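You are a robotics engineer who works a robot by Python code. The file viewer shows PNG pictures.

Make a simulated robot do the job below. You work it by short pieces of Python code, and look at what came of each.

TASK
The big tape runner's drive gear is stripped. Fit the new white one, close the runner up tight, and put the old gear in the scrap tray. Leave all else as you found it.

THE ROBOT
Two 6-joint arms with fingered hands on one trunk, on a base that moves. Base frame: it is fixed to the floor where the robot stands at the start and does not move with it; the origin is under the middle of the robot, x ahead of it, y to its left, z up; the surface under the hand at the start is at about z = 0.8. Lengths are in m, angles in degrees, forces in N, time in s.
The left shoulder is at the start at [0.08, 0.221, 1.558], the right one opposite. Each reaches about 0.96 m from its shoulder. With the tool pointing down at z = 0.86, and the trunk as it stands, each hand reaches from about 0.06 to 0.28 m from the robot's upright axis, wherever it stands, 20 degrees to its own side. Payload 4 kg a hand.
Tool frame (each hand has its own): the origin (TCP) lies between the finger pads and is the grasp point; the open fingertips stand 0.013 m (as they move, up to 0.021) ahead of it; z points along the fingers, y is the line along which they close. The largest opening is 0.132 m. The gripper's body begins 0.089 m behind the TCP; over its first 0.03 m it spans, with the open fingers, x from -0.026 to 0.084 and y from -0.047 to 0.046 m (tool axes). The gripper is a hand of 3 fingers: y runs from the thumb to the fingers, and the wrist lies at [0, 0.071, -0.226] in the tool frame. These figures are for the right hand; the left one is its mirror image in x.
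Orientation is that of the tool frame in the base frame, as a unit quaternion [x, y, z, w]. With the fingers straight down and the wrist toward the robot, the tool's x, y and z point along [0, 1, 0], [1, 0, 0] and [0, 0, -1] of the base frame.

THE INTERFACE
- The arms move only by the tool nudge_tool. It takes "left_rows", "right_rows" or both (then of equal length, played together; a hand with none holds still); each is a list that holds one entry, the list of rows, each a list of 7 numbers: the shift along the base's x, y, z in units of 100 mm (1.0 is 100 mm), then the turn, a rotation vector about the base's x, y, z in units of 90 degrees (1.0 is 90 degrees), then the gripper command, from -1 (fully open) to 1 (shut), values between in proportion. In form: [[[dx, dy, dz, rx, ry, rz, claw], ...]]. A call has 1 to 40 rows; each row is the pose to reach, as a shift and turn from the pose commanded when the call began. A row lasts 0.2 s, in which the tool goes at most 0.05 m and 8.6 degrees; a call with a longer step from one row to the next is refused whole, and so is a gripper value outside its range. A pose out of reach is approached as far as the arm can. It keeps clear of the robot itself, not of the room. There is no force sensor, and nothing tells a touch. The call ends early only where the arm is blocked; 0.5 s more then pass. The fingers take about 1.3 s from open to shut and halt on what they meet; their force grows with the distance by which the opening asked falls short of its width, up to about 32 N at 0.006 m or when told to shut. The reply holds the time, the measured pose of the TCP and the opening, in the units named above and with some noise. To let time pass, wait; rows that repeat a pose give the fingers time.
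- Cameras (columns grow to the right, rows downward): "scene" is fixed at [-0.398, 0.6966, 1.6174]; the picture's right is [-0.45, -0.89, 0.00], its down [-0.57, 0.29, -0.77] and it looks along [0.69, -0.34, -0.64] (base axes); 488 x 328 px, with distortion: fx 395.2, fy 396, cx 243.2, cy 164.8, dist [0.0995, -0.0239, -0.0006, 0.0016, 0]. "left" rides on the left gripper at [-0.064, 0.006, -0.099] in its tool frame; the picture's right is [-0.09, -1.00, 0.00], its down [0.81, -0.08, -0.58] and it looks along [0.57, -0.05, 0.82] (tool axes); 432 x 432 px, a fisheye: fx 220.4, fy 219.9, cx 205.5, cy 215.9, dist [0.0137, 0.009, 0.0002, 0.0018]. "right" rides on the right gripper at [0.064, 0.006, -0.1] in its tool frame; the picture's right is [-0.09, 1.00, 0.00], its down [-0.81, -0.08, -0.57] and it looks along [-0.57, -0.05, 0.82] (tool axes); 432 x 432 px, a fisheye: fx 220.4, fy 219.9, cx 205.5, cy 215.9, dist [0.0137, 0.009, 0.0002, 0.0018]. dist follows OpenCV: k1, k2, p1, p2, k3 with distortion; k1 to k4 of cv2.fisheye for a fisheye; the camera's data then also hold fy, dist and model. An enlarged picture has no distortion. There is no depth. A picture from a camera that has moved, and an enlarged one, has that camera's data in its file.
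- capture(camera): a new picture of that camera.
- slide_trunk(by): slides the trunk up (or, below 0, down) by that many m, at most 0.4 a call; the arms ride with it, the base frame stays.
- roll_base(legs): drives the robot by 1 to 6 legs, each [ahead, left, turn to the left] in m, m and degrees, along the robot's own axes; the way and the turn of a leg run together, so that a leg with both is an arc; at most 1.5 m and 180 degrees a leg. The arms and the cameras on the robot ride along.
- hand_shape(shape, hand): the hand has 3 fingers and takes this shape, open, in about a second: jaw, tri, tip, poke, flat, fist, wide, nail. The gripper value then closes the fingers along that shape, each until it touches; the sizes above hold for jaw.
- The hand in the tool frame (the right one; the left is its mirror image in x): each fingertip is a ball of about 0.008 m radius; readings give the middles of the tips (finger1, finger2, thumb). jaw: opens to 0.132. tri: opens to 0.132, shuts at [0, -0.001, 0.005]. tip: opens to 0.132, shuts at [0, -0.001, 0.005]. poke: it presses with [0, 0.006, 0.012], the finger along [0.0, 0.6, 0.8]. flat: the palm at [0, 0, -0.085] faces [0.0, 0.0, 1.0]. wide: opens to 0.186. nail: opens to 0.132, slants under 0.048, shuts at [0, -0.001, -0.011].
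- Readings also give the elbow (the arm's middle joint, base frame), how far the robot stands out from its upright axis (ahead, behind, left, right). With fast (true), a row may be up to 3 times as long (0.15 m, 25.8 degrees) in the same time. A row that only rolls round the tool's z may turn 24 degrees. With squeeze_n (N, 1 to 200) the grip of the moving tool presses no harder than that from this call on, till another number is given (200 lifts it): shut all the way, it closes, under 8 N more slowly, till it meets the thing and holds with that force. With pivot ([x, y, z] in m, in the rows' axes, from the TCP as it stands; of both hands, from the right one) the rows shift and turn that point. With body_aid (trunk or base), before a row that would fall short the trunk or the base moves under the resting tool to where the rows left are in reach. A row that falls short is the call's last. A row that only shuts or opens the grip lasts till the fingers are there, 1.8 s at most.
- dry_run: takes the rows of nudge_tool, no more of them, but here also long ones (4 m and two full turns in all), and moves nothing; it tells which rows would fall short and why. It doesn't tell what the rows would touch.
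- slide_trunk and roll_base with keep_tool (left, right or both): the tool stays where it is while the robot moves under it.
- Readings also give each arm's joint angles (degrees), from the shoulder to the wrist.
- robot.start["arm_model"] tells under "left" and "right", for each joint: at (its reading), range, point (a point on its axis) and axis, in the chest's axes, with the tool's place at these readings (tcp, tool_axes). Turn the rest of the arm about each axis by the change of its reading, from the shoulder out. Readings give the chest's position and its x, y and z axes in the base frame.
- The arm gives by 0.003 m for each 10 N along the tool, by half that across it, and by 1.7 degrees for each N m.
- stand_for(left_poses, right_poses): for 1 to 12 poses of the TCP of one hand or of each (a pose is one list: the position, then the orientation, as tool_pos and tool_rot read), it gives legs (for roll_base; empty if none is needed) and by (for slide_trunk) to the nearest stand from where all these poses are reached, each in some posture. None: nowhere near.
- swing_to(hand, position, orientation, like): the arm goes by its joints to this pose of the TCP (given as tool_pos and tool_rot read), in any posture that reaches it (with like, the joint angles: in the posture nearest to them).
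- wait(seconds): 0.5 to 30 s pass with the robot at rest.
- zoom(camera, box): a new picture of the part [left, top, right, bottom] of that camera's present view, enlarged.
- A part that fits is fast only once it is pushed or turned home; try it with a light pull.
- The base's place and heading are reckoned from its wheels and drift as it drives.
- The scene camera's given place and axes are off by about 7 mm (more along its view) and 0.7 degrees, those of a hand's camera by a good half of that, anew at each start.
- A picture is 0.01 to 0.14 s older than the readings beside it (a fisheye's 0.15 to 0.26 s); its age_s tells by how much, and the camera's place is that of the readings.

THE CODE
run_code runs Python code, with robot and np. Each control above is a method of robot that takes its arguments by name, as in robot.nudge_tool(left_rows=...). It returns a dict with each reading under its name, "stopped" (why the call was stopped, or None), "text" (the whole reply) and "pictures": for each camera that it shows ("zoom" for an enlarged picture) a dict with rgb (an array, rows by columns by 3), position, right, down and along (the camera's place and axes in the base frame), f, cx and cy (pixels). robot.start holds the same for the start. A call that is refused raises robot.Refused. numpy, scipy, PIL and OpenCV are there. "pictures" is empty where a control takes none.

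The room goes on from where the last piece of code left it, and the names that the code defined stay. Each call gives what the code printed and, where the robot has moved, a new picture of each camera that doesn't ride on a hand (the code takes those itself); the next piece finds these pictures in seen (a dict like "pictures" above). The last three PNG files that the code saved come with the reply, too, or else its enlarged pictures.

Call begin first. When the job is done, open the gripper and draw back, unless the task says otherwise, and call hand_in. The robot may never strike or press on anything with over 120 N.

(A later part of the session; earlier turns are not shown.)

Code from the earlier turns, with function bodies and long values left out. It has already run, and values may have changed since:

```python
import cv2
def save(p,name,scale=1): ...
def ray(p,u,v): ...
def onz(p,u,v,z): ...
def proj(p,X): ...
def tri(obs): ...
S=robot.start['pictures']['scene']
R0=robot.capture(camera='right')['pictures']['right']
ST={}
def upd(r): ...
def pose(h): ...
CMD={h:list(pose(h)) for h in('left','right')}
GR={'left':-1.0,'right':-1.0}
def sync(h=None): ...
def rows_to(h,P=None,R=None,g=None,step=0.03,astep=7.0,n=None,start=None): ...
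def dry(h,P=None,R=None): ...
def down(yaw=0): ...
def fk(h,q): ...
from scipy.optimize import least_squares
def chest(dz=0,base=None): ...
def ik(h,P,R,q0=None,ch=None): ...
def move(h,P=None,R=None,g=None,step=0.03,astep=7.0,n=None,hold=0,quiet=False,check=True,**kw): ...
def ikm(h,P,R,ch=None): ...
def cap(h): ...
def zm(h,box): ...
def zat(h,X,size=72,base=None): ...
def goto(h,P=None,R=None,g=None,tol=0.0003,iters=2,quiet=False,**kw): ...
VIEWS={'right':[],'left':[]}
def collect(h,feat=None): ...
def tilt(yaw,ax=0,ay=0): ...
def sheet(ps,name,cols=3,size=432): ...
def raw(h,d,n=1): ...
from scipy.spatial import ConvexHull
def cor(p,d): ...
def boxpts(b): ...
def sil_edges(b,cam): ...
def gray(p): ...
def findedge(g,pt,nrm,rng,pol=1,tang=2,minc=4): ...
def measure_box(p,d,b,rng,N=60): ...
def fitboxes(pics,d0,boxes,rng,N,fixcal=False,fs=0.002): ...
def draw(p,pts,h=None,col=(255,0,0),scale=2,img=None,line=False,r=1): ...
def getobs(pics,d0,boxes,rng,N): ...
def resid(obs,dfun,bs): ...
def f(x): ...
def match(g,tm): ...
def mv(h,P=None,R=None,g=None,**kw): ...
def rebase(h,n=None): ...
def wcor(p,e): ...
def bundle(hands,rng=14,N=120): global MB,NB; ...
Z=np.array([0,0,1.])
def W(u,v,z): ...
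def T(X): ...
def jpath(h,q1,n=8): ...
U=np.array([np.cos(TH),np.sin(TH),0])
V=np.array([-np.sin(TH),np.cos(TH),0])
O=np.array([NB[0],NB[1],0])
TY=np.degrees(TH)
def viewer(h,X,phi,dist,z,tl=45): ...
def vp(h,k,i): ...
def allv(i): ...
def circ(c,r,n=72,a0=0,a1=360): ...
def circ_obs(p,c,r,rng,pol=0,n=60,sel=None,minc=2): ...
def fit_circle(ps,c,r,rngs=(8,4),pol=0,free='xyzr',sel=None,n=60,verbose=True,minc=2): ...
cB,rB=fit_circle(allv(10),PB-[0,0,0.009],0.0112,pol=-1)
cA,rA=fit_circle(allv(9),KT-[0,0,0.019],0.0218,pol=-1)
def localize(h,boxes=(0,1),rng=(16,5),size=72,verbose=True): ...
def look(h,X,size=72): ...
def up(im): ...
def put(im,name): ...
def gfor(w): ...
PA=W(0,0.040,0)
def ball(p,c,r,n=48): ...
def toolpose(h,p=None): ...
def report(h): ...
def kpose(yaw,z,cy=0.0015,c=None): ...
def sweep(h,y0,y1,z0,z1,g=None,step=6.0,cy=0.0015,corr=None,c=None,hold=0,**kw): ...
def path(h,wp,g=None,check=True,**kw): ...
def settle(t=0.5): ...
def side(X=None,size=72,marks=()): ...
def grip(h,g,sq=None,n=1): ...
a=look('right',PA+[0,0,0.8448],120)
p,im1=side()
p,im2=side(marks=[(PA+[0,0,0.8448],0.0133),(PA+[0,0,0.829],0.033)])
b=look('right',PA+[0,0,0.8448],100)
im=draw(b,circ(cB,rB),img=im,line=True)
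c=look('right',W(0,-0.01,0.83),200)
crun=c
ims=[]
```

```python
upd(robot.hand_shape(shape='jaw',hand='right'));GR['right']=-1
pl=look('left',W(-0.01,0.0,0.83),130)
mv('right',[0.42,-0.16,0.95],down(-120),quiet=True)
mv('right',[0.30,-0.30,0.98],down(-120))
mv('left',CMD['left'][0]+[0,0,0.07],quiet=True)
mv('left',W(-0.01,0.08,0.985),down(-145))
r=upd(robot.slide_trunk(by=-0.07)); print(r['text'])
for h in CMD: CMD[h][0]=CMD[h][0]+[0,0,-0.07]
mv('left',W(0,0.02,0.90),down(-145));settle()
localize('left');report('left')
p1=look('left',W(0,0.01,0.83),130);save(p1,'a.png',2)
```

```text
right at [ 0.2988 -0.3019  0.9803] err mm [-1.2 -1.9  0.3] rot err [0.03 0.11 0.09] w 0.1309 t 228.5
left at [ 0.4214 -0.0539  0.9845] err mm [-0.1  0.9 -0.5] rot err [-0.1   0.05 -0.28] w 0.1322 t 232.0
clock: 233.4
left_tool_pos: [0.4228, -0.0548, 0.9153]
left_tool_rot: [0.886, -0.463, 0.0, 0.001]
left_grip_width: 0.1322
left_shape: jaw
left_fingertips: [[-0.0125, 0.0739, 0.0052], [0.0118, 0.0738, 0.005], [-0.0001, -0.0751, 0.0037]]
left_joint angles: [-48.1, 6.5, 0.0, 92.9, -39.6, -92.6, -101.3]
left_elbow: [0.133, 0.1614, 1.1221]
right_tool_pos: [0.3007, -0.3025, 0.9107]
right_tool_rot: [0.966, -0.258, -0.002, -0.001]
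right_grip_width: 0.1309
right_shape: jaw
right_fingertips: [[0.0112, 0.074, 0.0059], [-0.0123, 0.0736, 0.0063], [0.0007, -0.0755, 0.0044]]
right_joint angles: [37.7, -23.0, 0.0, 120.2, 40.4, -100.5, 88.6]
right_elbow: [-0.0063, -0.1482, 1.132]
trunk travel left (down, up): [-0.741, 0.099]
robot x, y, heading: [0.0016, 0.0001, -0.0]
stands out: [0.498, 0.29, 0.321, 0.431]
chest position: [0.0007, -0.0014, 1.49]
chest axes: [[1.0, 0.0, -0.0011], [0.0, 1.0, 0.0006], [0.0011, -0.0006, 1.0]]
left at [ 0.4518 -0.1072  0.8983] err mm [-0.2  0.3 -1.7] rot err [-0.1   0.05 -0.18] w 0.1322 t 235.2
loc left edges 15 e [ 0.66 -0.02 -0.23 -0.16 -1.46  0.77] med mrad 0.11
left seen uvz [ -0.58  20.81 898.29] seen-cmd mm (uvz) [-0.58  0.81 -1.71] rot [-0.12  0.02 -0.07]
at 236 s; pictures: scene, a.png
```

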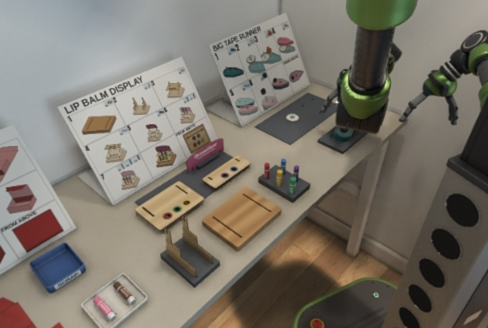

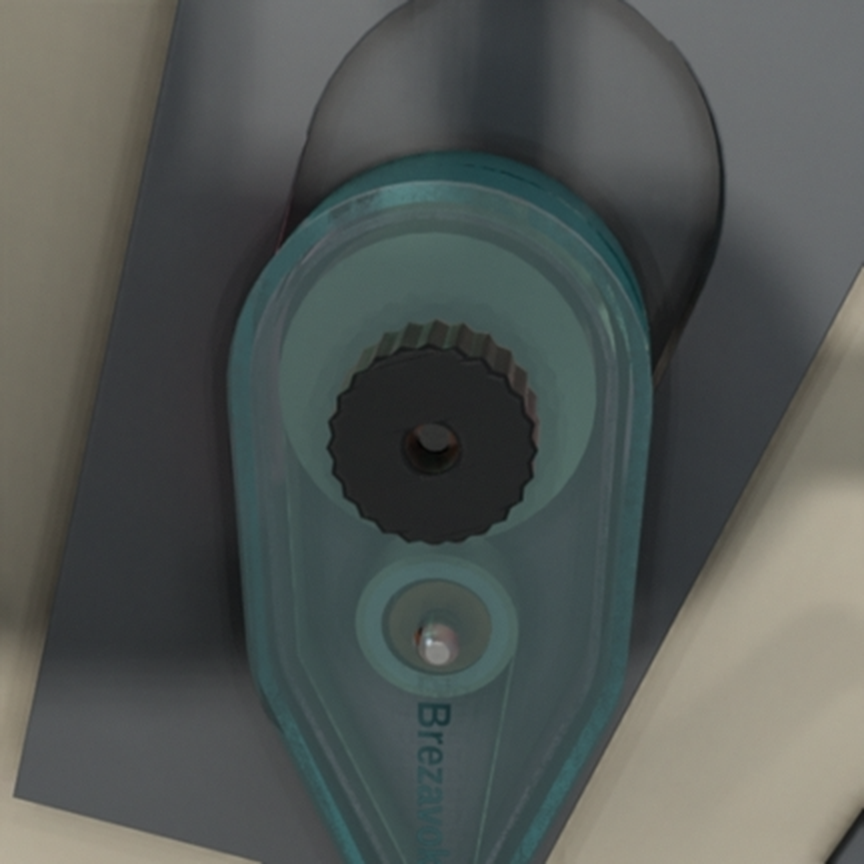

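```python
K2,e=tri([(crun,311/2,703/2),(p1,432/2,447/2)]);print(T(K2),e)
B2,e=tri([(crun,337/2,547/2),(p1,437/2,652/2)]);print(T(B2),e)
a2,_=fit_circle([crun,p1],K2-[0,0,0.0198],rA,pol=-1,free='xyz',rngs=(10,4))
b2,_=fit_circle([crun,p1],B2-[0,0,0.009],rB,pol=-1,free='xyz',rngs=(10,4))
d=T(a2)-T(b2);print('turn',np.degrees(np.arctan2(-d[0],d[1])),'len',np.linalg.norm(d))
def ortho(p,z,u0=-0.06,u1=0.06,v0=-0.10,v1=0.10,res=0.0002,grid=True):
    us=np.arange(u1,u0,-res);vs=np.arange(v1,v0,-res); VV,UU=np.meshgrid(vs,us)
    X=O+UU.reshape(-1,1)*U+VV.reshape(-1,1)*V+z*Z; uv=proj(p,X).astype(np.float32).reshape(len(us),len(vs),2)
    im=cv2.remap(np.asarray(p['rgb']).astype(np.uint8),uv[...,0],uv[...,1],cv2.INTER_CUBIC)
    if grid:
        ov=im.copy()
        for u in np.arange(np.ceil(u0*100),u1*100):
            y=int(round((u1-u/100)/res)); cv2.line(ov,(0,y),(im.shape[1],y),(255,255,0),1); cv2.putText(im,'%d'%(u*10),(2,y-2),0,0.4,(255,0,0),1)
        for v in np.arange(np.ceil(v0*100),v1*100):
            x=int(round((v1-v/100)/res)); cv2.line(ov,(x,0),(x,im.shape[0]),(255,255,0),1); cv2.putText(im,'%d'%(v*10),(x+2,12),0,0.4,(255,0,0),1)
        im=cv2.addWeighted(im,0.8,ov,0.2,0)
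    return im
v=VIEWS['right'][6]
o1=ortho(wcor(cor(v['base'],'right'),v['e']),0.830)
o2=np.maximum(ortho(vp('right',6,9),0.830),ortho(vp('right',6,10),0.830))
put(np.vstack([o1,o2]),'a.png')
put(ortho(crun,0.835,v0=-0.12,v1=0.08),'b.png')
save(dict(rgb=up(pl)),'c.png',2)
```

```text
[-0.0033  0.018   0.8457] [np.float64(6.640637416118588e-05), np.float64(6.640637416112598e-05)]
[ 0.0092 -0.0166  0.8368] [np.float64(1.779132925002234e-05), np.float64(1.7791329250098336e-05)]
circle [ 0.4504 -0.111   0.8272] uv [ -2.74  17.26 827.2 ] r 22.1 n 106 med 0.175
circle [ 0.4739 -0.1386  0.8305] uv [  9.58 -16.9  830.54] r 11.96 n 99 med 0.214
turn 19.821560590020713 len 0.036463578446465854
at 236 s; pictures: a.png, b.png, c.png
```

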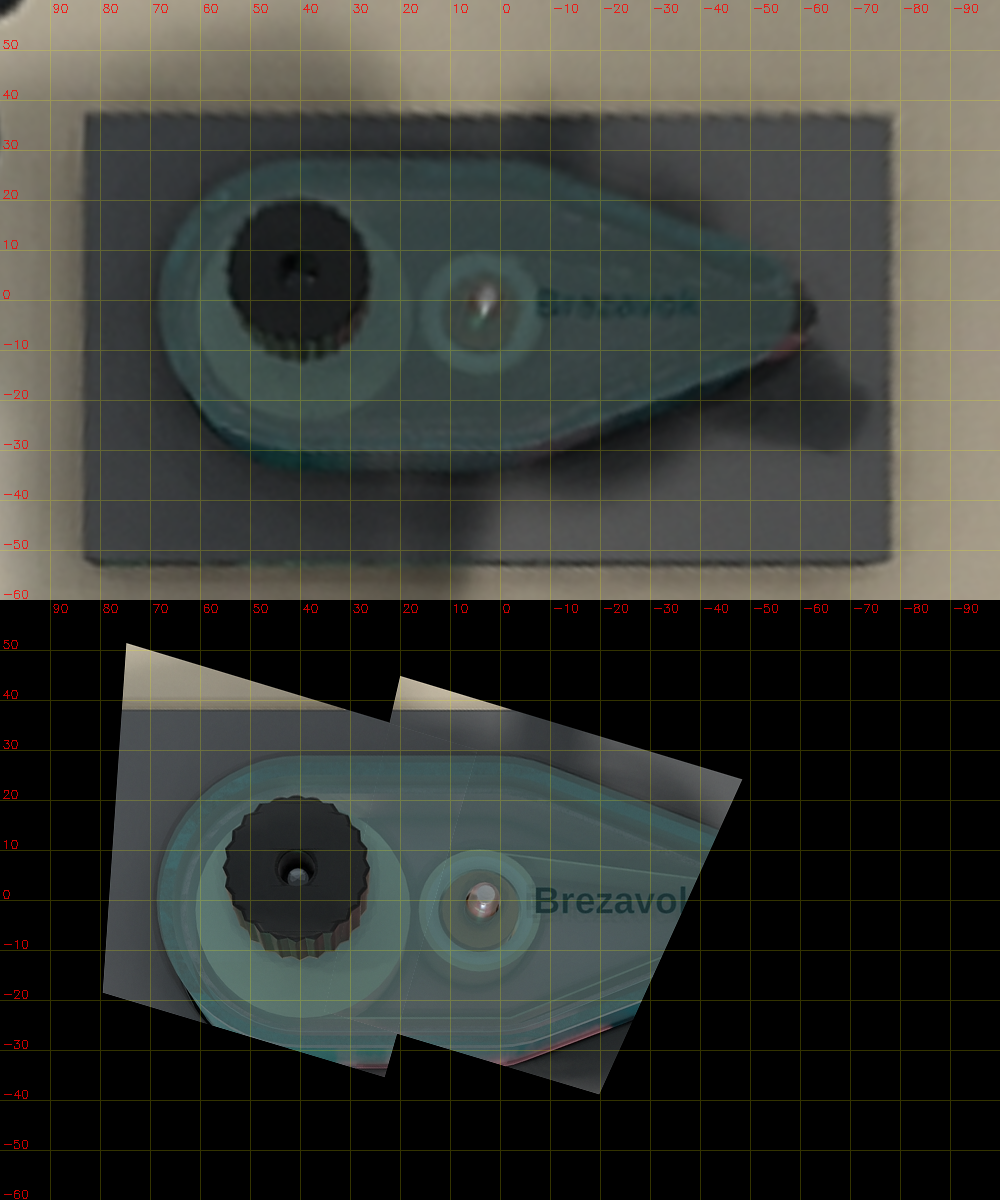

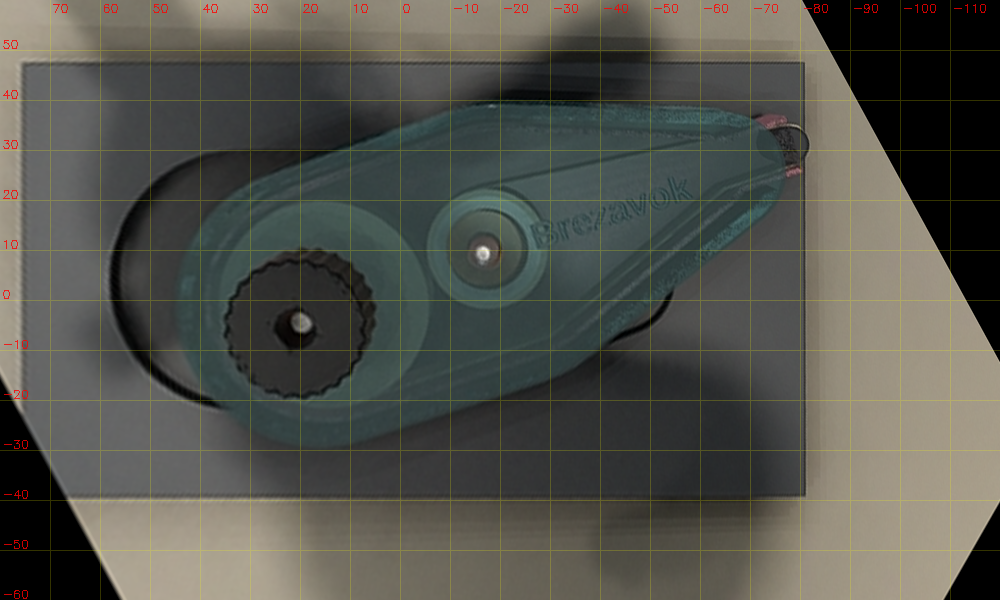

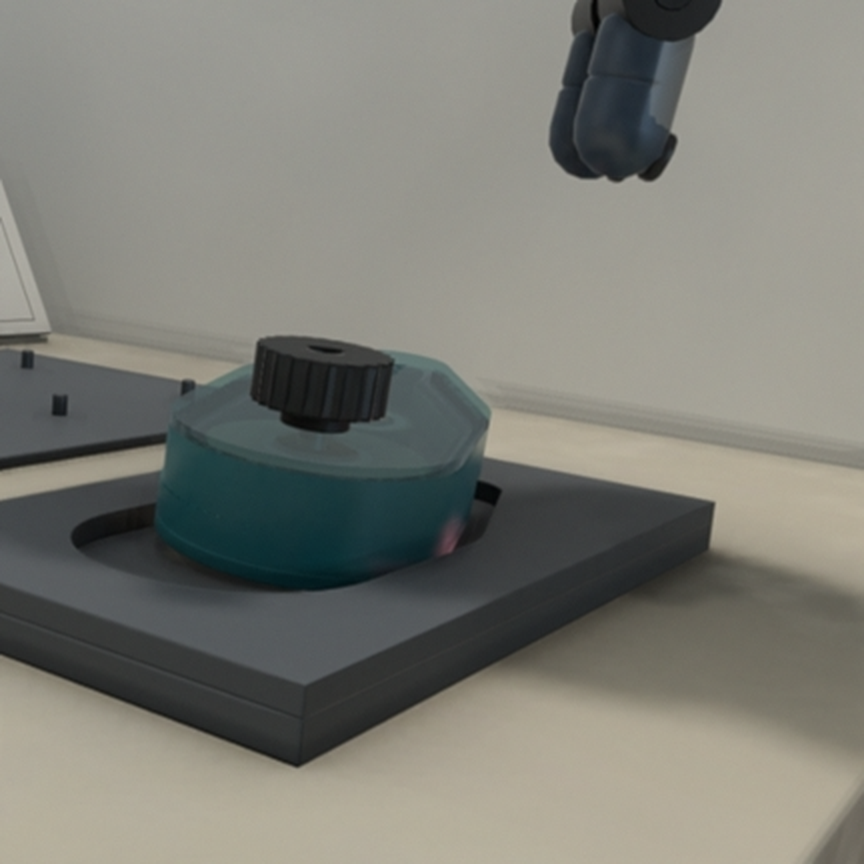

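```python
b=wcor(cor(VIEWS['right'][0]['base'],'right'),VIEWS['right'][0]['e'])
print('table end',[T(onz(S,u,v,0.8)) for u,v in((408,119),(330,87))], T(onz(R0,250/2,525/2,0.8)),T(onz(R0,640/2,385/2,0.8)))
for X,dist,zz in ((W(0,0.02,0),0.13,0.85),(W(0,-0.035,0),0.0,0.845)):
 for tl in (45,35):
  for phi in (20,40,60,80,95,110):
    P,R=viewer('right',X,phi,dist,zz,tl); q,e=ik('right',P,R,[10,0,0,90,-45,-80,-40]); c,A=chest(); pts=fk('right',q)[2]
    print(tl,phi,T(P),q.round(0),round(e,3),'wrist',T(c+A@pts[5]),'elbow',T(c+A@pts[3]))
print(ST['right_joint angles'])
```

```text
table end [array([-0.1086, -0.2571,  0.8   ]), array([ 0.2372, -0.273 ,  0.8   ])] [-0.1122 -0.2598  0.8   ] [ 0.2095 -0.2651  0.8   ]
45 20 [-0.13    0.0214  0.85  ] [-46. -36.   0. 106. -62. -67. -22.] 0.0 wrist [-0.2888  0.0939  1.0095] elbow [-0.5665 -0.036   1.1655]
45 40 [-0.1226 -0.0231  0.85  ] [   9.  -37.    0.  106.   -3.  -12. -119.] 0.0 wrist [-0.2967 -0.0093  1.0094] elbow [-0.562   0.1425  1.1673]
45 60 [-0.1005 -0.0624  0.85  ] [  22.  -26.    0.  104.   35.  -35. -172.] 0.158 wrist [-0.2497 -0.0874  1.0303] elbow [-0.489   0.1356  1.1368]
45 80 [-0.0662 -0.0919  0.85  ] [  21.  -14.    0.   99.   29.  -51. -172.] 0.37 wrist [-0.178  -0.1437  1.0506] elbow [-0.4311  0.0797  1.1167]
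45 95 [-0.035  -0.1052  0.85  ] [  18.   -5.    0.   92.   26.  -59. -172.] 0.533 wrist [-0.1201 -0.171   1.0603] elbow [-0.3862  0.0405  1.1133]
45 110 [-0.0014 -0.11    0.85  ] [  24.   14.    0.   61. -121.   77.  -43.] 0.0 wrist [-0.0739 -0.2688  1.0095] elbow [-0.3018 -0.0441  1.1357]
35 20 [-0.13    0.0214  0.85  ] [-40. -34.   0. 109. -53. -70. -39.] 0.0 wrist [-0.2587  0.0936  1.0348] elbow [-0.5609 -0.0152  1.158 ]
35 40 [-0.1226 -0.0231  0.85  ] [ -1. -36.   0. 110. -29. -27. -96.] 0.0 wrist [-0.2683  0.0007  1.0347] elbow [-0.5687  0.1091  1.1626]
35 60 [-0.1005 -0.0624  0.85  ] [  20.  -26.    0.  106.   29.  -36. -172.] 0.043 wrist [-0.24   -0.0833  1.0393] elbow [-0.4921  0.1298  1.1363]
35 80 [-0.0662 -0.0919  0.85  ] [  16.  -15.    0.  101.   21.  -49. -172.] 0.282 wrist [-0.1687 -0.1235  1.0599] elbow [-0.4393  0.0809  1.1177]
35 95 [-0.035  -0.1052  0.85  ] [  13.   -7.    0.   96.   18.  -56. -172.] 0.465 wrist [-0.1133 -0.1405  1.0698] elbow [-0.3973  0.0488  1.1133]
35 110 [-0.0014 -0.11    0.85  ] [   9.    1.    0.   89.   15.  -60. -172.] 0.651 wrist [-0.0589 -0.1459  1.0766] elbow [-0.3554  0.0242  1.1158]
45 20 [ 0.    -0.035  0.845] [-19. -19.   0.  95. -58. -48. -44.] 0.0 wrist [-0.1588  0.0374  1.0045] elbow [-0.4813  0.0485  1.1237]
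45 40 [ 0.    -0.035  0.845] [ -4. -20.   0.  96. -31. -22. -86.] 0.0 wrist [-0.174  -0.0212  1.0044] elbow [-0.4822  0.0729  1.1249]
45 60 [ 0.    -0.035  0.845] [   9.  -16.    0.   93.   38.  -26. -169.] 0.0 wrist [-0.1682 -0.0814  1.0044] elbow [-0.4505  0.0784  1.119 ]
45 80 [ 0.    -0.035  0.845] [   9.  -10.    0.   92.   33.  -42. -172.] 0.209 wrist [-0.1285 -0.1052  1.0302] elbow [-0.4182  0.0602  1.1143]
45 95 [ 0.    -0.035  0.845] [   8.   -6.    0.   91.   29.  -52. -172.] 0.39 wrist [-0.0959 -0.1132  1.0462] elbow [-0.3934  0.046   1.1132]
45 110 [ 0.    -0.035  0.845] [   6.   -2.    0.   89.   25.  -60. -172.] 0.58 wrist [-0.0643 -0.1157  1.0579] elbow [-0.3689  0.0339  1.1142]
35 20 [ 0.    -0.035  0.845] [-19. -16.   0.  97. -49. -57. -59.] 0.0 wrist [-0.1287  0.0371  1.0298] elbow [-0.4607  0.0477  1.1193]
35 40 [ 0.    -0.035  0.845] [ -8. -18.   0.  99. -31. -36. -91.] 0.0 wrist [-0.1456 -0.0112  1.0297] elbow [-0.4688  0.063   1.1213]
35 60 [ 0.    -0.035  0.845] [   3.  -15.    0.   97.   11.  -31. -147.] 0.0 wrist [-0.145  -0.0624  1.0297] elbow [-0.4497  0.0705  1.1183]
35 80 [ 0.    -0.035  0.845] [   6.  -10.    0.   94.   26.  -42. -172.] 0.113 wrist [-0.1191 -0.0917  1.0409] elbow [-0.4195  0.0591  1.1144]
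35 95 [ 0.    -0.035  0.845] [   4.   -7.    0.   94.   21.  -50. -172.] 0.31 wrist [-0.0905 -0.0898  1.056 ] elbow [-0.4001  0.0489  1.1133]
35 110 [ 0.    -0.035  0.845] [   1.   -4.    0.   93.   17.  -56. -172.] 0.516 wrist [-0.0646 -0.0829  1.0671] elbow [-0.382   0.0414  1.1134]
[37.8, -23.0, 0.0, 120.1, 40.4, -100.5, 88.5]
at 236 s; pictures: none, as the robot has not moved
```

```python
for X,dist,zz in ((W(0,0.02,0),0.12,0.85),(W(0,-0.035,0),0.0,0.845)):
 for tl in (45,38):
  for phi in (50,60,70,80,95,110):
    P,R=viewer('right',X,phi,dist,zz,tl); q,e=ik('right',P,R,[20,-10,0,90,60,-60,130]); c,A=chest(); pts=fk('right',q)[2]
    print(tl,phi,T(P),q.round(0),round(e,3),'wrist',T(c+A@pts[5]),'elbow',T(c+A@pts[3]))
zw=zm('scene',[330,190,450,280]);save(zw,'a.png',2)
save(cap('right'),'b.png',2); br=cor(cap('right'),'right')
```

```text
45 50 [-0.1046 -0.0388  0.85  ] [ 23. -31.   0. 102.  55. -25. 172.] 0.034 wrist [-0.2833 -0.058   1.0039] elbow [-0.5095  0.1567  1.1492]
45 60 [-0.0928 -0.0561  0.85  ] [ 28. -25.   0. 100.  55. -39. 166.] 0.0 wrist [-0.261  -0.1025  1.0095] elbow [-0.474   0.1375  1.1336]
45 70 [-0.0782 -0.0711  0.85  ] [ 30. -18.   0.  95.  57. -50. 159.] 0.0 wrist [-0.2358 -0.146   1.0095] elbow [-0.4417  0.1059  1.1212]
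45 80 [-0.0612 -0.0832  0.85  ] [ 30. -10.   0.  89.  58. -59. 154.] 0.0 wrist [-0.2033 -0.1844  1.0095] elbow [-0.4114  0.0687  1.1144]
45 95 [-0.0323 -0.0956  0.85  ] [ 27.   1.   0.  77.  59. -69. 147.] 0.0 wrist [-0.1435 -0.23    1.0095] elbow [-0.3628  0.0127  1.1159]
45 110 [-0.0013 -0.1     0.85  ] [ 23.  13.   0.  63.  59. -76. 138.] 0.0 wrist [-0.0739 -0.2587  1.0095] elbow [-0.3062 -0.0369  1.1329]
38 50 [-0.1046 -0.0388  0.85  ] [ 22. -31.   0. 103.  52. -25. 172.] 0.123 wrist [-0.2794 -0.0566  1.0093] elbow [-0.5125  0.1541  1.1494]
38 60 [-0.0928 -0.0561  0.85  ] [ 24. -25.   0. 103.  46. -36. 172.] 0.037 wrist [-0.2504 -0.0929  1.0225] elbow [-0.4832  0.1341  1.1349]
38 70 [-0.0782 -0.0711  0.85  ] [ 25. -19.   0.  99.  47. -46. 166.] 0.0 wrist [-0.2223 -0.1303  1.0277] elbow [-0.4521  0.1073  1.123 ]
38 80 [-0.0612 -0.0832  0.85  ] [ 26. -12.   0.  94.  50. -55. 158.] 0.0 wrist [-0.1928 -0.1666  1.0277] elbow [-0.4207  0.0757  1.1154]
38 95 [-0.0323 -0.0956  0.85  ] [ 25.  -2.   0.  83.  53. -66. 149.] 0.0 wrist [-0.138  -0.2102  1.0277] elbow [-0.3728  0.0258  1.1143]
38 110 [-0.0013 -0.1     0.85  ] [ 21.   9.   0.  70.  54. -74. 140.] 0.0 wrist [-0.0737 -0.238   1.0277] elbow [-0.32   -0.019   1.1261]
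45 50 [ 0.    -0.035  0.845] [  8. -19.   0.  90.  63. -14. 172.] 0.162 wrist [-0.1951 -0.0636  0.9752] elbow [-0.467   0.0868  1.1228]
45 60 [ 0.    -0.035  0.845] [ 12. -16.   0.  90.  57. -26. 172.] 0.09 wrist [-0.1791 -0.0894  0.9893] elbow [-0.4484  0.081   1.119 ]
45 70 [ 0.    -0.035  0.845] [ 13. -12.   0.  90.  52. -36. 172.] 0.009 wrist [-0.1586 -0.1109  1.003 ] elbow [-0.4288  0.0699  1.1157]
45 80 [ 0.    -0.035  0.845] [ 15.  -8.   0.  86.  56. -46. 163.] 0.0 wrist [-0.1422 -0.1361  1.0045] elbow [-0.4062  0.0555  1.1136]
45 95 [ 0.    -0.035  0.845] [ 17.  -2.   0.  79.  59. -60. 152.] 0.0 wrist [-0.1112 -0.1695  1.0045] elbow [-0.3702  0.0285  1.1143]
45 110 [ 0.    -0.035  0.845] [ 16.   6.   0.  71.  59. -71. 143.] 0.0 wrist [-0.0726 -0.1937  1.0045] elbow [-0.3318  0.0001  1.1211]
38 50 [ 0.    -0.035  0.845] [  8. -19.   0.  90.  59. -14. 172.] 0.256 wrist [-0.1919 -0.0639  0.9799] elbow [-0.4667  0.0861  1.1226]
38 60 [ 0.    -0.035  0.845] [ 11. -16.   0.  91.  52. -26. 172.] 0.175 wrist [-0.1747 -0.0862  0.9958] elbow [-0.4495  0.0801  1.119 ]
38 70 [ 0.    -0.035  0.845] [ 11. -13.   0.  91.  47. -36. 172.] 0.084 wrist [-0.1538 -0.1037  1.0108] elbow [-0.4315  0.07    1.116 ]
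38 80 [ 0.    -0.035  0.845] [ 12.  -9.   0.  90.  44. -44. 170.] 0.0 wrist [-0.1317 -0.1184  1.0227] elbow [-0.4125  0.0582  1.1139]
38 95 [ 0.    -0.035  0.845] [ 14.  -3.   0.  84.  51. -57. 156.] 0.0 wrist [-0.1056 -0.1496  1.0227] elbow [-0.3799  0.037   1.1136]
38 110 [ 0.    -0.035  0.845] [ 14.   3.   0.  77.  54. -68. 145.] 0.0 wrist [-0.0723 -0.1731  1.0227] elbow [-0.3454  0.0134  1.1177]
at 236 s; pictures: a.png, b.png
```

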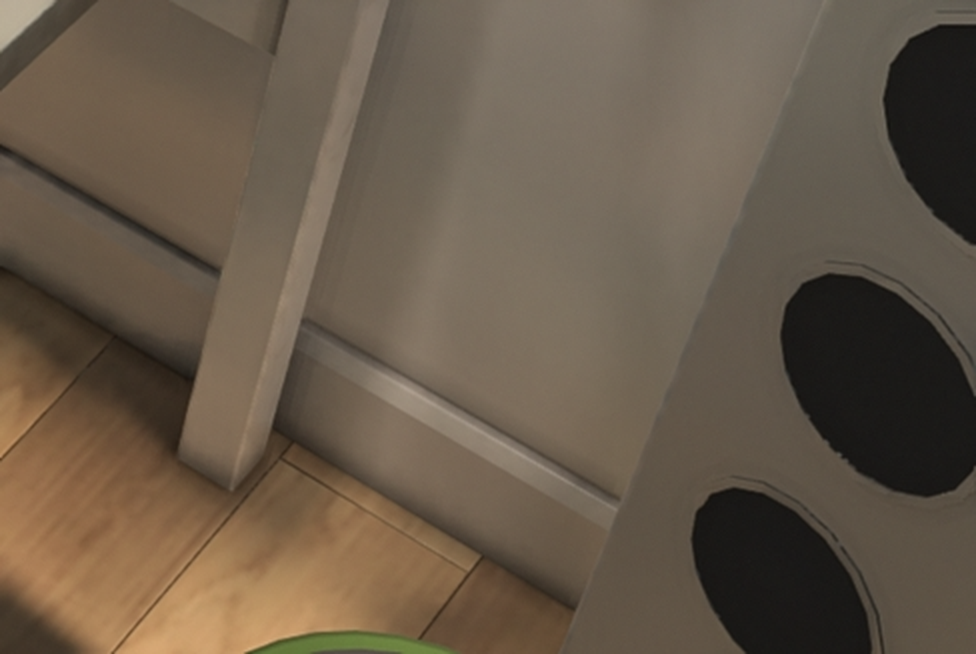

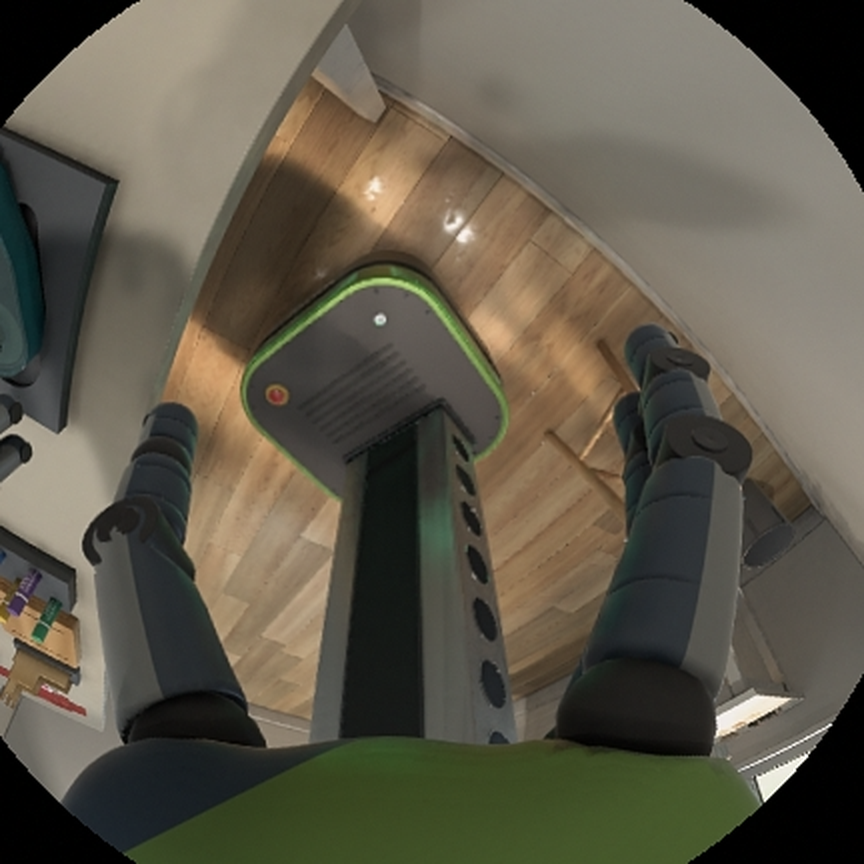

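```python
print(T(onz(br,450/2,137/2,0)),T(onz(br,551/2,211/2,0)),T(onz(br,590/2,246/2,0)),T(onz(zw,290/2,442/2,0)),T(onz(zw,573/2,608/2,0)))
RV=viewer('right',W(0,0.02,0),65,0.135,0.85,45)
mv('right',[0.33,-0.28,0.93],tilt(-165,0,-20))
mv('right',RV[0]+[0,0,0.04],RV[1]);mv('right',*RV);settle()
localize('right');report('right')
def side(X=None,size=90,marks=(),h='right'):
    p=look(h,W(0,0.02,0.828) if X is None else X,size); im=cv2.resize(p['rgb'],None,fx=2,fy=2,interpolation=cv2.INTER_CUBIC)
    for c,r in marks: im=draw(p,circ(c,r),img=im,line=True)
    return p,up(im)
ps,im=side(W(0,0,0.828),130);put(im,'a.png');put(up(cap('right')),'b.png')
```

```text
[-0.2212 -0.2545  0.    ] [-0.5011 -0.2567  0.    ] [-0.631  -0.2539  0.    ] [-0.0821 -0.2674  0.    ] [-0.2878 -0.2731  0.    ]
right at [ 0.3296 -0.2819  0.9295] err mm [-0.4 -1.9 -0.5] rot err [ 0.06 -0.06  0.34] w 0.1309 t 238.6
right at [ 0.3929 -0.2308  0.889 ] err mm [-2. -1. -1.] rot err [-0.06  0.04  0.19] w 0.1309 t 240.4
right at [ 0.3943 -0.2314  0.8493] err mm [-0.6 -1.6 -0.7] rot err [-0.06 -0.08  0.04] w 0.1309 t 241.2
loc right edges 22 e [ 0.28  0.67  0.62 -0.42  0.4  -0.72] med mrad 0.14
right seen uvz [-98.09 -74.64 849.84] seen-cmd mm (uvz) [-1.57 -0.25 -0.16] rot [-0.17 -0.06  0.03]
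at 242 s; pictures: scene, a.png, b.png
```

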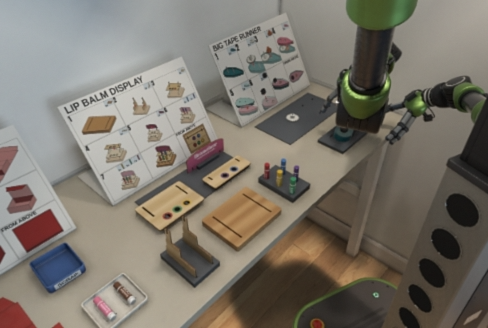

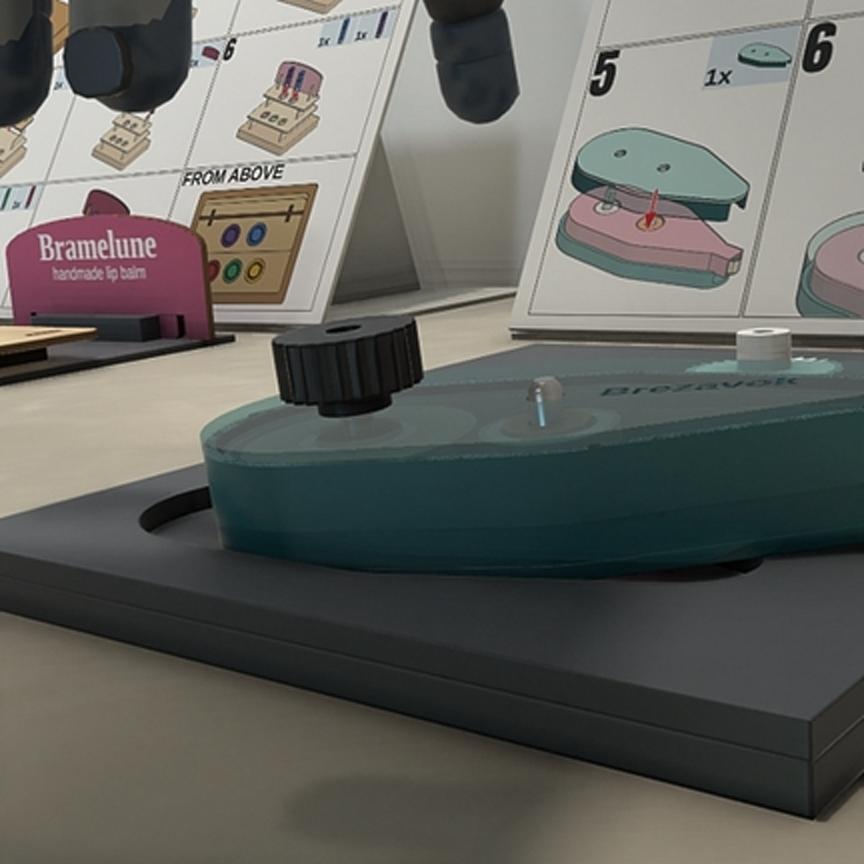

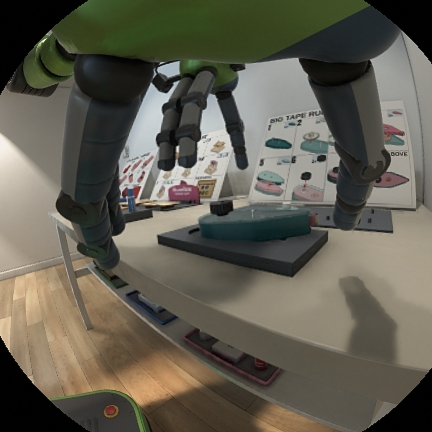

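```python
rebase('left',1); 
Rg=tilt(TY+180+19.8,0,6)
Pg=W(0.0038,-0.0012,0.8320)
mv('left',Pg+[0,0,0.04],Rg,g=gfor(0.08));settle()
mv('left',Pg,Rg,step=0.008);settle()
localize('left');report('left')
ps,im=side(W(0,0,0.828),130)
p=look('left',W(0,0,0.83),200)
sheet([im,p],'a.png',2,700)
```

```text
rebase left [-0.17  0.25 -1.7 ] [-0.1   0.05 -0.18] sd [1.25 0.96 0.99 3.06 1.96 3.14]
left at [ 0.463  -0.1253  0.8715] err mm [ 0.   0.7 -0.5] rot err [0.   0.32 0.22] w 0.0875 t 242.8
left at [ 0.4627 -0.1264  0.8317] err mm [-0.3 -0.4 -0.3] rot err [ 0.22 -0.04  0.09] w 0.0803 t 244.9
loc left edges 9 e [ 0.35 -0.03  0.15  0.46 -0.41  2.13] med mrad 0.03
left seen uvz [  2.91  -1.55 832.35] seen-cmd mm (uvz) [-0.89 -0.35  0.35] rot [0.16 0.01 0.14]
at 245 s; pictures: scene, a.png
```

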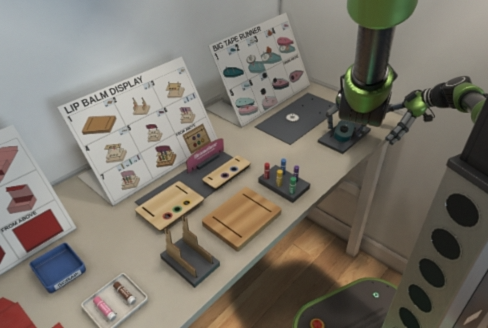

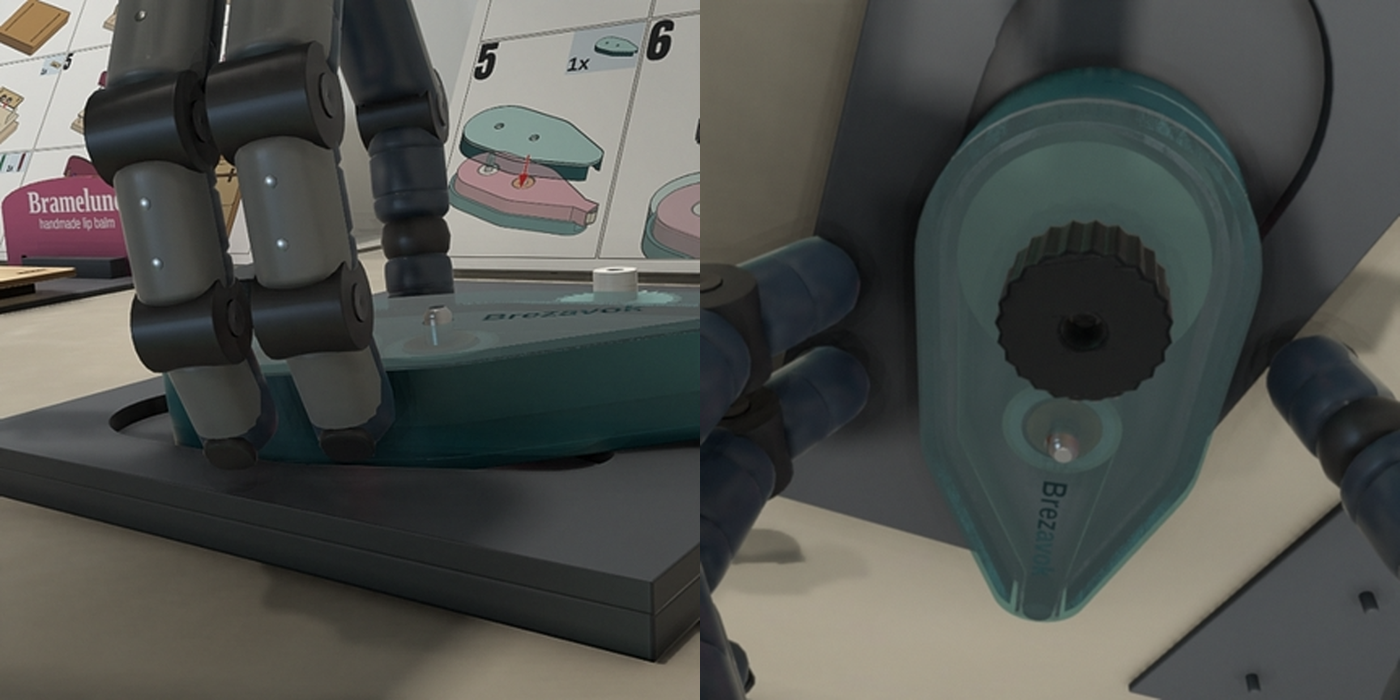

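```python
grip('left',1,7);settle();grip('left',1,12);settle()
ps,im0=side(W(0,0,0.828),130)
mv('left',Pg+[0,0,0.02],step=0.004);settle()
mv('left',W(0,0.020,0.845),down(TY+180),step=0.006,astep=3);settle()
print(ST['left_grip_width'],ST['left_fingertips'])
localize('left');report('left')
ps,im=side(W(0,0,0.835),130)
p=look('left',W(0,0.02,0.84),160)
sheet([im0,im,p],'a.png',2,700)
```

```text
left grip 0.0503 [[-0.012, 0.0318, 0.0054], [0.0123, 0.0322, 0.0055], [0.0001, -0.0331, 0.0027]] None
left grip 0.0497 [[-0.0124, 0.0327, 0.0048], [0.012, 0.0327, 0.0049], [0.0003, -0.0329, 0.0029]] None
left at [ 0.4621 -0.1262  0.8523] err mm [-0.9 -0.2  0.3] rot err [ 0.22 -0.04  0.09] w 0.021 t 251.0
left at [ 0.4524 -0.1074  0.8478] err mm [0.4 0.1 2.8] rot err [-0.07 -0.09  0.3 ] w 0.0028 t 253.6
0.0 [[-0.0119, -0.0008, 0.0026], [0.0124, 0.0002, 0.0011], [-0.0003, 0.0015, -0.001]]
loc left edges 11 e [-1.2  -1.07  0.69  1.4  -1.21  0.5 ] med mrad 0.1
left seen uvz [ -0.29  19.81 846.97] seen-cmd mm (uvz) [-0.29 -0.19  1.97] rot [ 0.1  -0.1   0.34]
at 254 s; pictures: scene, a.png
```

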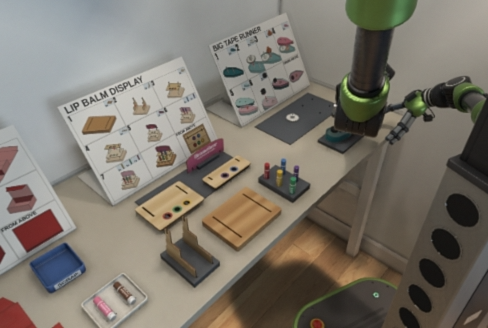

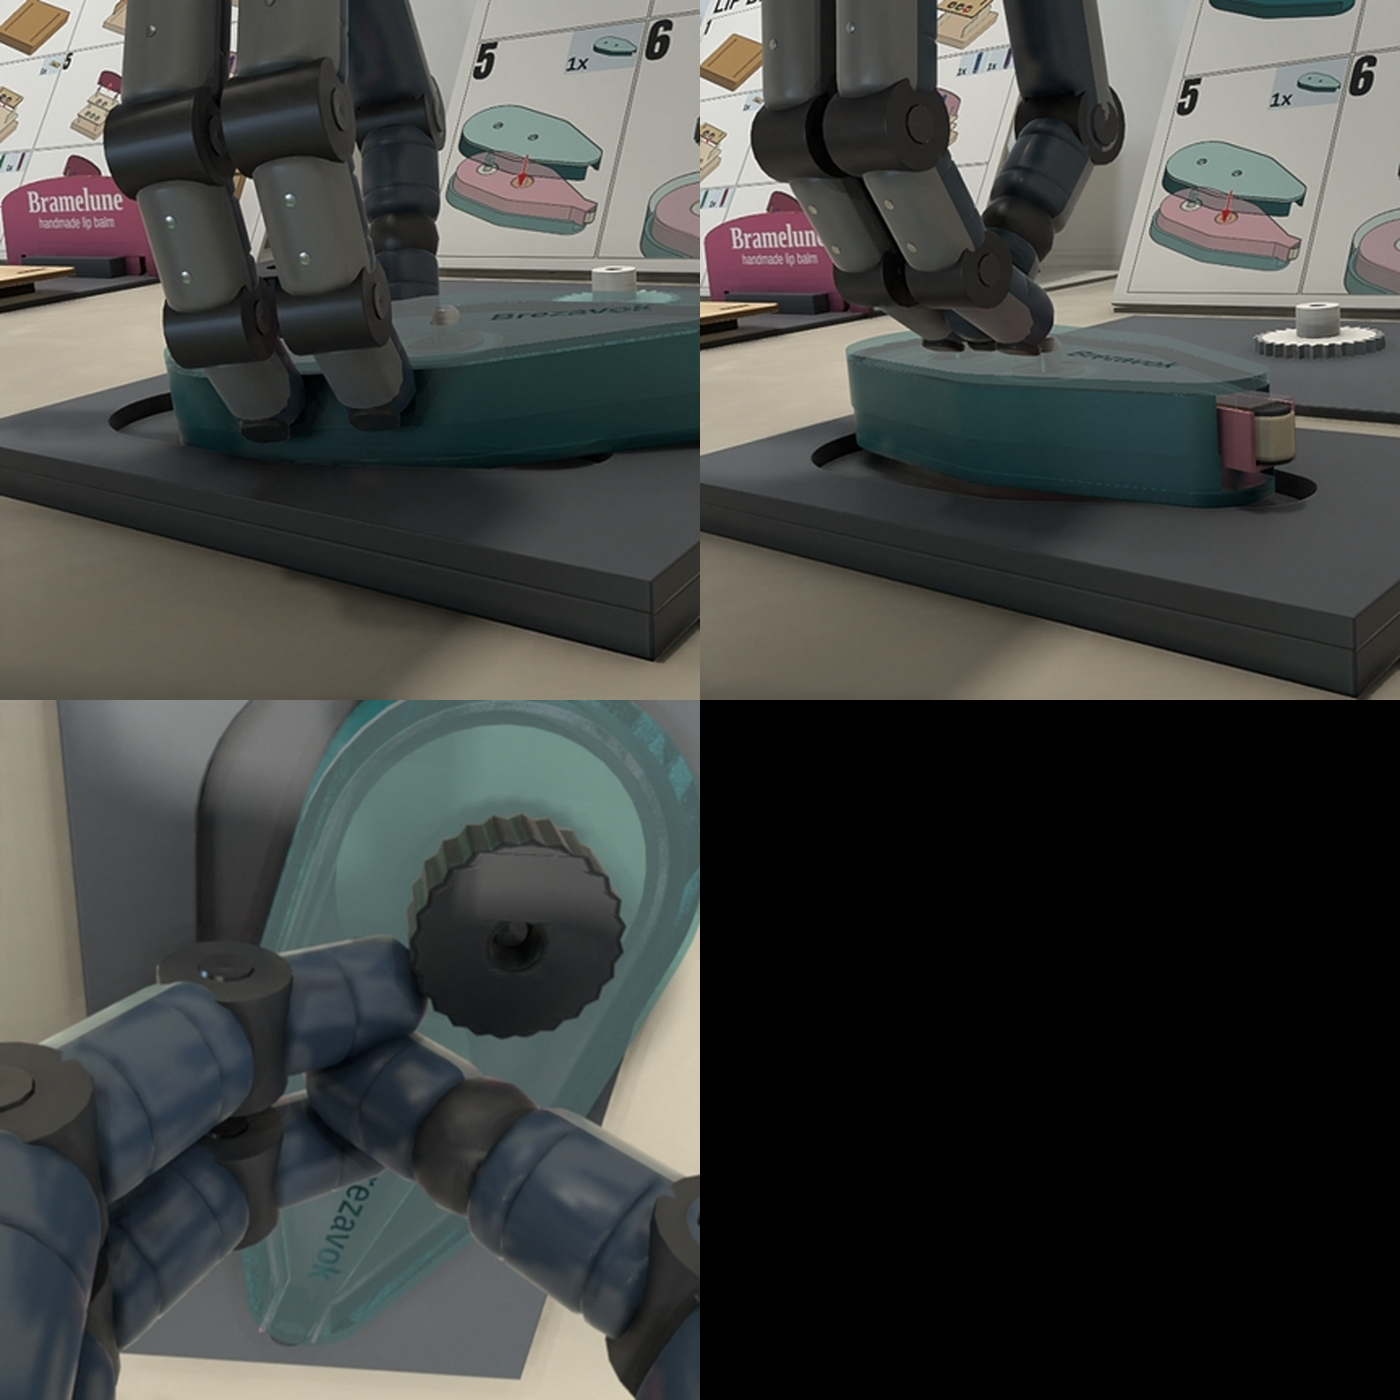

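```python
mv('left',CMD['left'][0]+[0,0,0.035],step=0.004);settle()
mv('left',W(0,0.02,0.89),g=gfor(0.1));settle(1.0)
localize('left');report('left');localize('right')
ps,im=side(W(0,0,0.828),130)
p=look('left',W(0,0.01,0.83),140)
put(im,'a.png');save(p,'b.png',2)
```

```text
left at [ 0.4523 -0.1069  0.8802] err mm [0.3 0.6 0.2] rot err [-0.07 -0.09  0.3 ] w 0.0 t 256.4
left at [ 0.4523 -0.107   0.8923] err mm [0.3 0.5 2.3] rot err [-0.22 -0.12  0.39] w 0.0978 t 257.9
loc left edges 13 e [-0.66 -0.57  0.88 -1.   -0.74  0.88] med mrad 0.2
left seen uvz [  0.45  19.87 891.41] seen-cmd mm (uvz) [ 0.45 -0.13  1.41] rot [ 0.06 -0.11  0.34]
loc right edges 21 e [ 0.3   2.3   0.55 -2.17  0.24 -4.23] med mrad 0.1
at 259 s; pictures: scene, a.png, b.png
```

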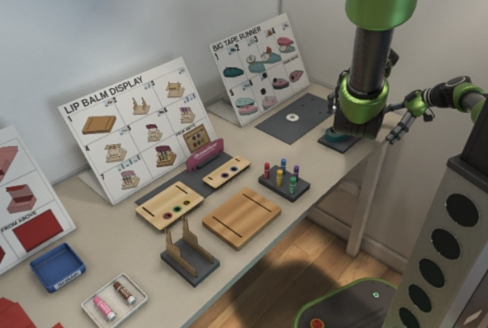

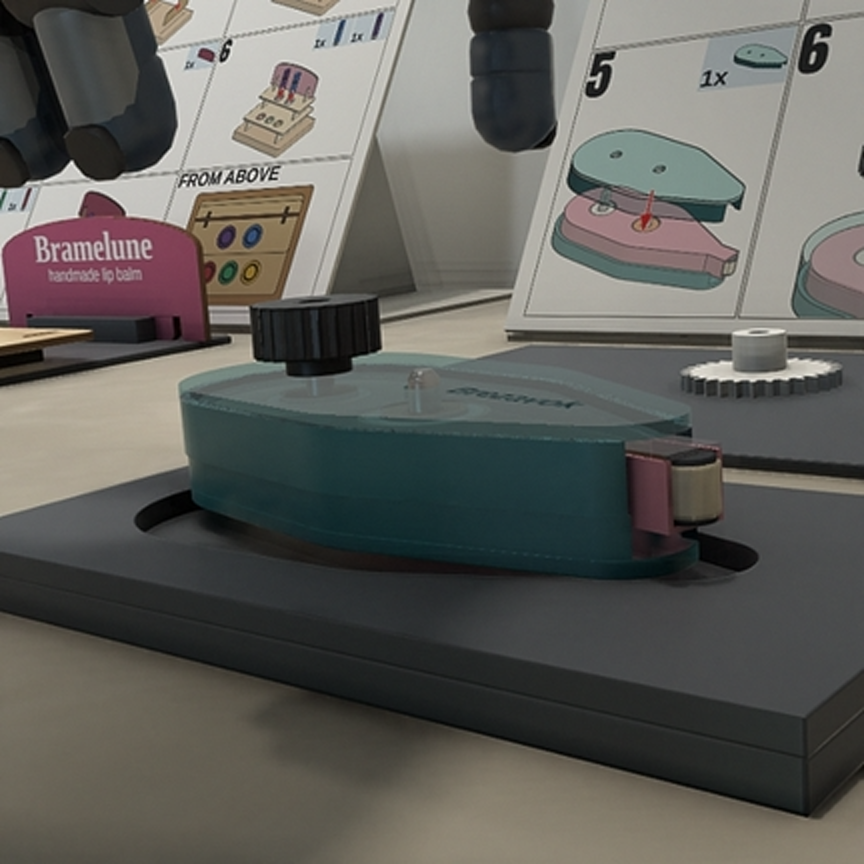

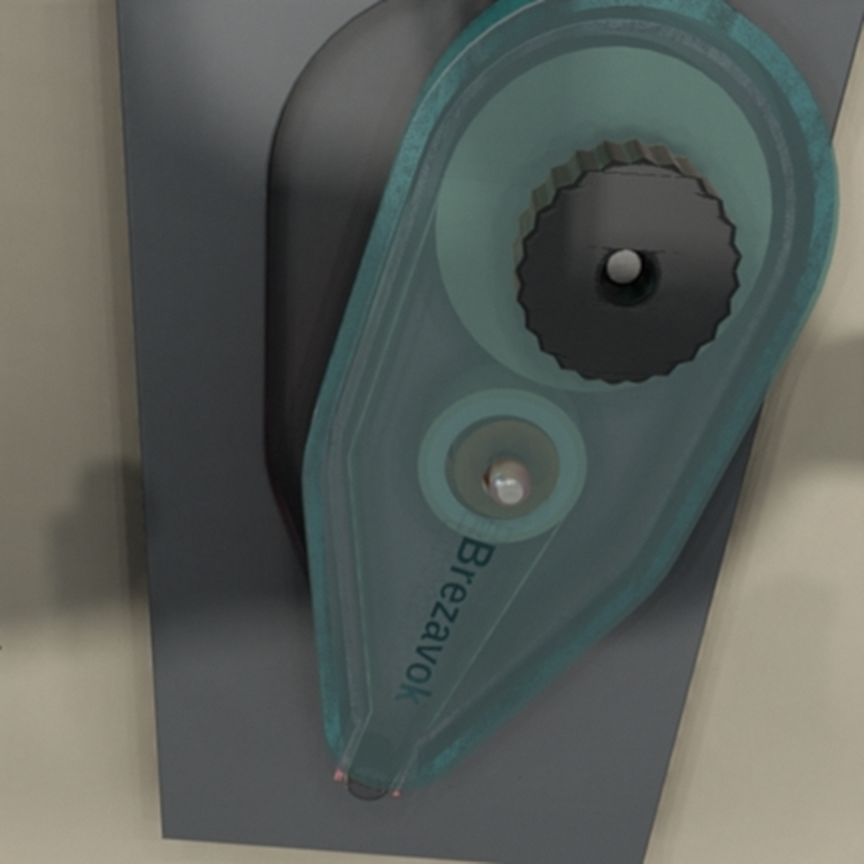

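```python
def unup(x,y): return (863-x)/2-0.25,(863-y)/2-0.25
K2,e=tri([(ps,*unup(315,299)),(p,629/2,274/2)]);print(T(K2),e)
B2,e=tri([(ps,*unup(421,368)),(p,509/2,491/2)]);print(T(B2),e)
a2,_=fit_circle([p],K2-[0,0,0.0198],rA,pol=-1,free='xy',rngs=(10,4))
b2,_=fit_circle([p],B2-[0,0,0.0091],rB,pol=-1,free='xy',rngs=(10,4))
d=T(a2)-T(b2);ang=np.degrees(np.arctan2(-d[0],d[1]));print('turn',ang,'len',np.linalg.norm(d))
cen=(a2+b2)/2; cen[2]=0
for yaw in (TY+180+ang,): print(ik('left',cen+[0,0,0.83],down(yaw)))
```

```text
[0.0184 0.0448 0.8499] [np.float64(0.00014720526052473996), np.float64(0.0001472052605247831)]
[0.0086 0.0096 0.8384] [np.float64(0.00027740604749124873), np.float64(0.0002774060474911916)]
circle [ 0.4594 -0.0788  0.8301] uv [ 17.09  44.18 830.1 ] r 22.1 n 55 med 0.025
circle [ 0.4639 -0.1147  0.8293] uv [  8.61   9.04 829.31] r 11.96 n 42 med 0.294
turn -13.55947779850538 len 0.03616021023751141
(array([ -45.8632,   12.4516,    0.    ,   70.8482,  -35.4821,  -61.7629, -115.8886]), np.float64(6.497684168674474e-14))
at 259 s; pictures: none, as the robot has not moved
```

```python
def hullcurve(circles,step=0.0015):
    pts=np.concatenate([circ([u,v,0],r,241)[:-1,:2] for u,v,r in circles]); h=ConvexHull(pts); q=pts[h.vertices]
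    q=np.vstack([q,q[:1]]); s=np.r_[0,np.cumsum(np.linalg.norm(np.diff(q,axis=0),axis=1))]; t=np.arange(0,s[-1],step)
    P=np.stack([np.interp(t,s,q[:,0]),np.interp(t,s,q[:,1])],1); Tn=np.roll(P,-1,0)-np.roll(P,1,0); Tn/=np.linalg.norm(Tn,axis=1)[:,None]
    return P,np.stack([Tn[:,1],-Tn[:,0]],1)
def hulldist(circles,X):
    a=np.linspace(0,2*np.pi,721)[:-1]; D=np.stack([np.cos(a),np.sin(a)],1); C=np.array(circles)
    sup=(D@C[:,:2].T+C[:,2]).max(1); return (X@D.T-sup).max(1)
def lidc(x): return [(0,0.040,x[0]),(x[1],x[2],x[3]),(-x[1],x[2],x[3]),(0,x[4],x[5])]
def edge_obs(p,X,N,rng,pol=0,far=None,minc=2.0):
    g=gray(p); Tn=np.cross(N,[0,0,1.]); uv=proj(p,X);uo=proj(p,X+N*1e-4);ut=proj(p,X+Tn*1e-4); out=[]
    for k in range(len(X)):
        if far is not None:
            w=X[k]-p['position']; s=(w[:2]@N[k][:2])/np.linalg.norm(w)
            if far*s<0.02: continue
        t=ut[k]-uv[k];t/=np.linalg.norm(t);nn=np.array([-t[1],t[0]])
        if nn@(uo[k]-uv[k])<0: nn=-nn
        e=findedge(g,uv[k],nn,rng,pol,1,minc)
        if e is not None: out.append((k,ray(p,*e)[1]))
    return out
x=np.array([0.029,0.019,0.0,0.010,-0.049,0.010,0.830])
pics=allv(9)+allv(10)+allv(0)+allv(3)
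for rng in (10,5,3):
    P2,N2=hullcurve(lidc(x)); X=O+P2[:,:1]*U+P2[:,1:]*V+x[6]*Z; N=N2[:,:1]*U+N2[:,1:]*V
    ob=[(p['position'],np.array([w for k,w in edge_obs(p,X,N,rng,0,1)])) for p in pics]; ob=[o for o in ob if len(o[1])]
    def f(x): return hulldist(lidc(x),np.concatenate([T(o+w*((x[6]-o[2])/w[:,2:]))[:,:2] for o,w in ob]))
    s=least_squares(f,x,loss='cauchy',f_scale=0.00015,x_scale=0.001,diff_step=None); x=s.x; print(x*1000,len(s.fun),np.median(np.abs(s.fun))*1000)
LIDX=x
P2,N2=hullcurve(lidc(x)); X=O+P2[:,:1]*U+P2[:,1:]*V+x[6]*Z
v=VIEWS['left'][1]; ims=[draw(p,X,scale=1) for p in (vp('right',6,9),vp('right',6,10),vp('left',1,10),vp('left',5,10),vp('right',10,10))]+[draw(wcor(cor(v['base'],'left'),v['e']),X,scale=2)[150:550,200:600]]
sheet(ims,'a.png')
```

```text
[ 28.7427   0.       1.0696  28.857  -46.9914  11.7806 830.2604] 2774 0.1567469909543196
[ 28.7539  -0.       1.0458  28.8534 -46.8443  11.9191 830.245 ] 2517 0.09734227303632992
[ 28.7705  -0.0001   1.061   28.8667 -46.7673  12.0068 830.2156] 2309 0.07501996427312224
at 259 s; pictures: a.png
```

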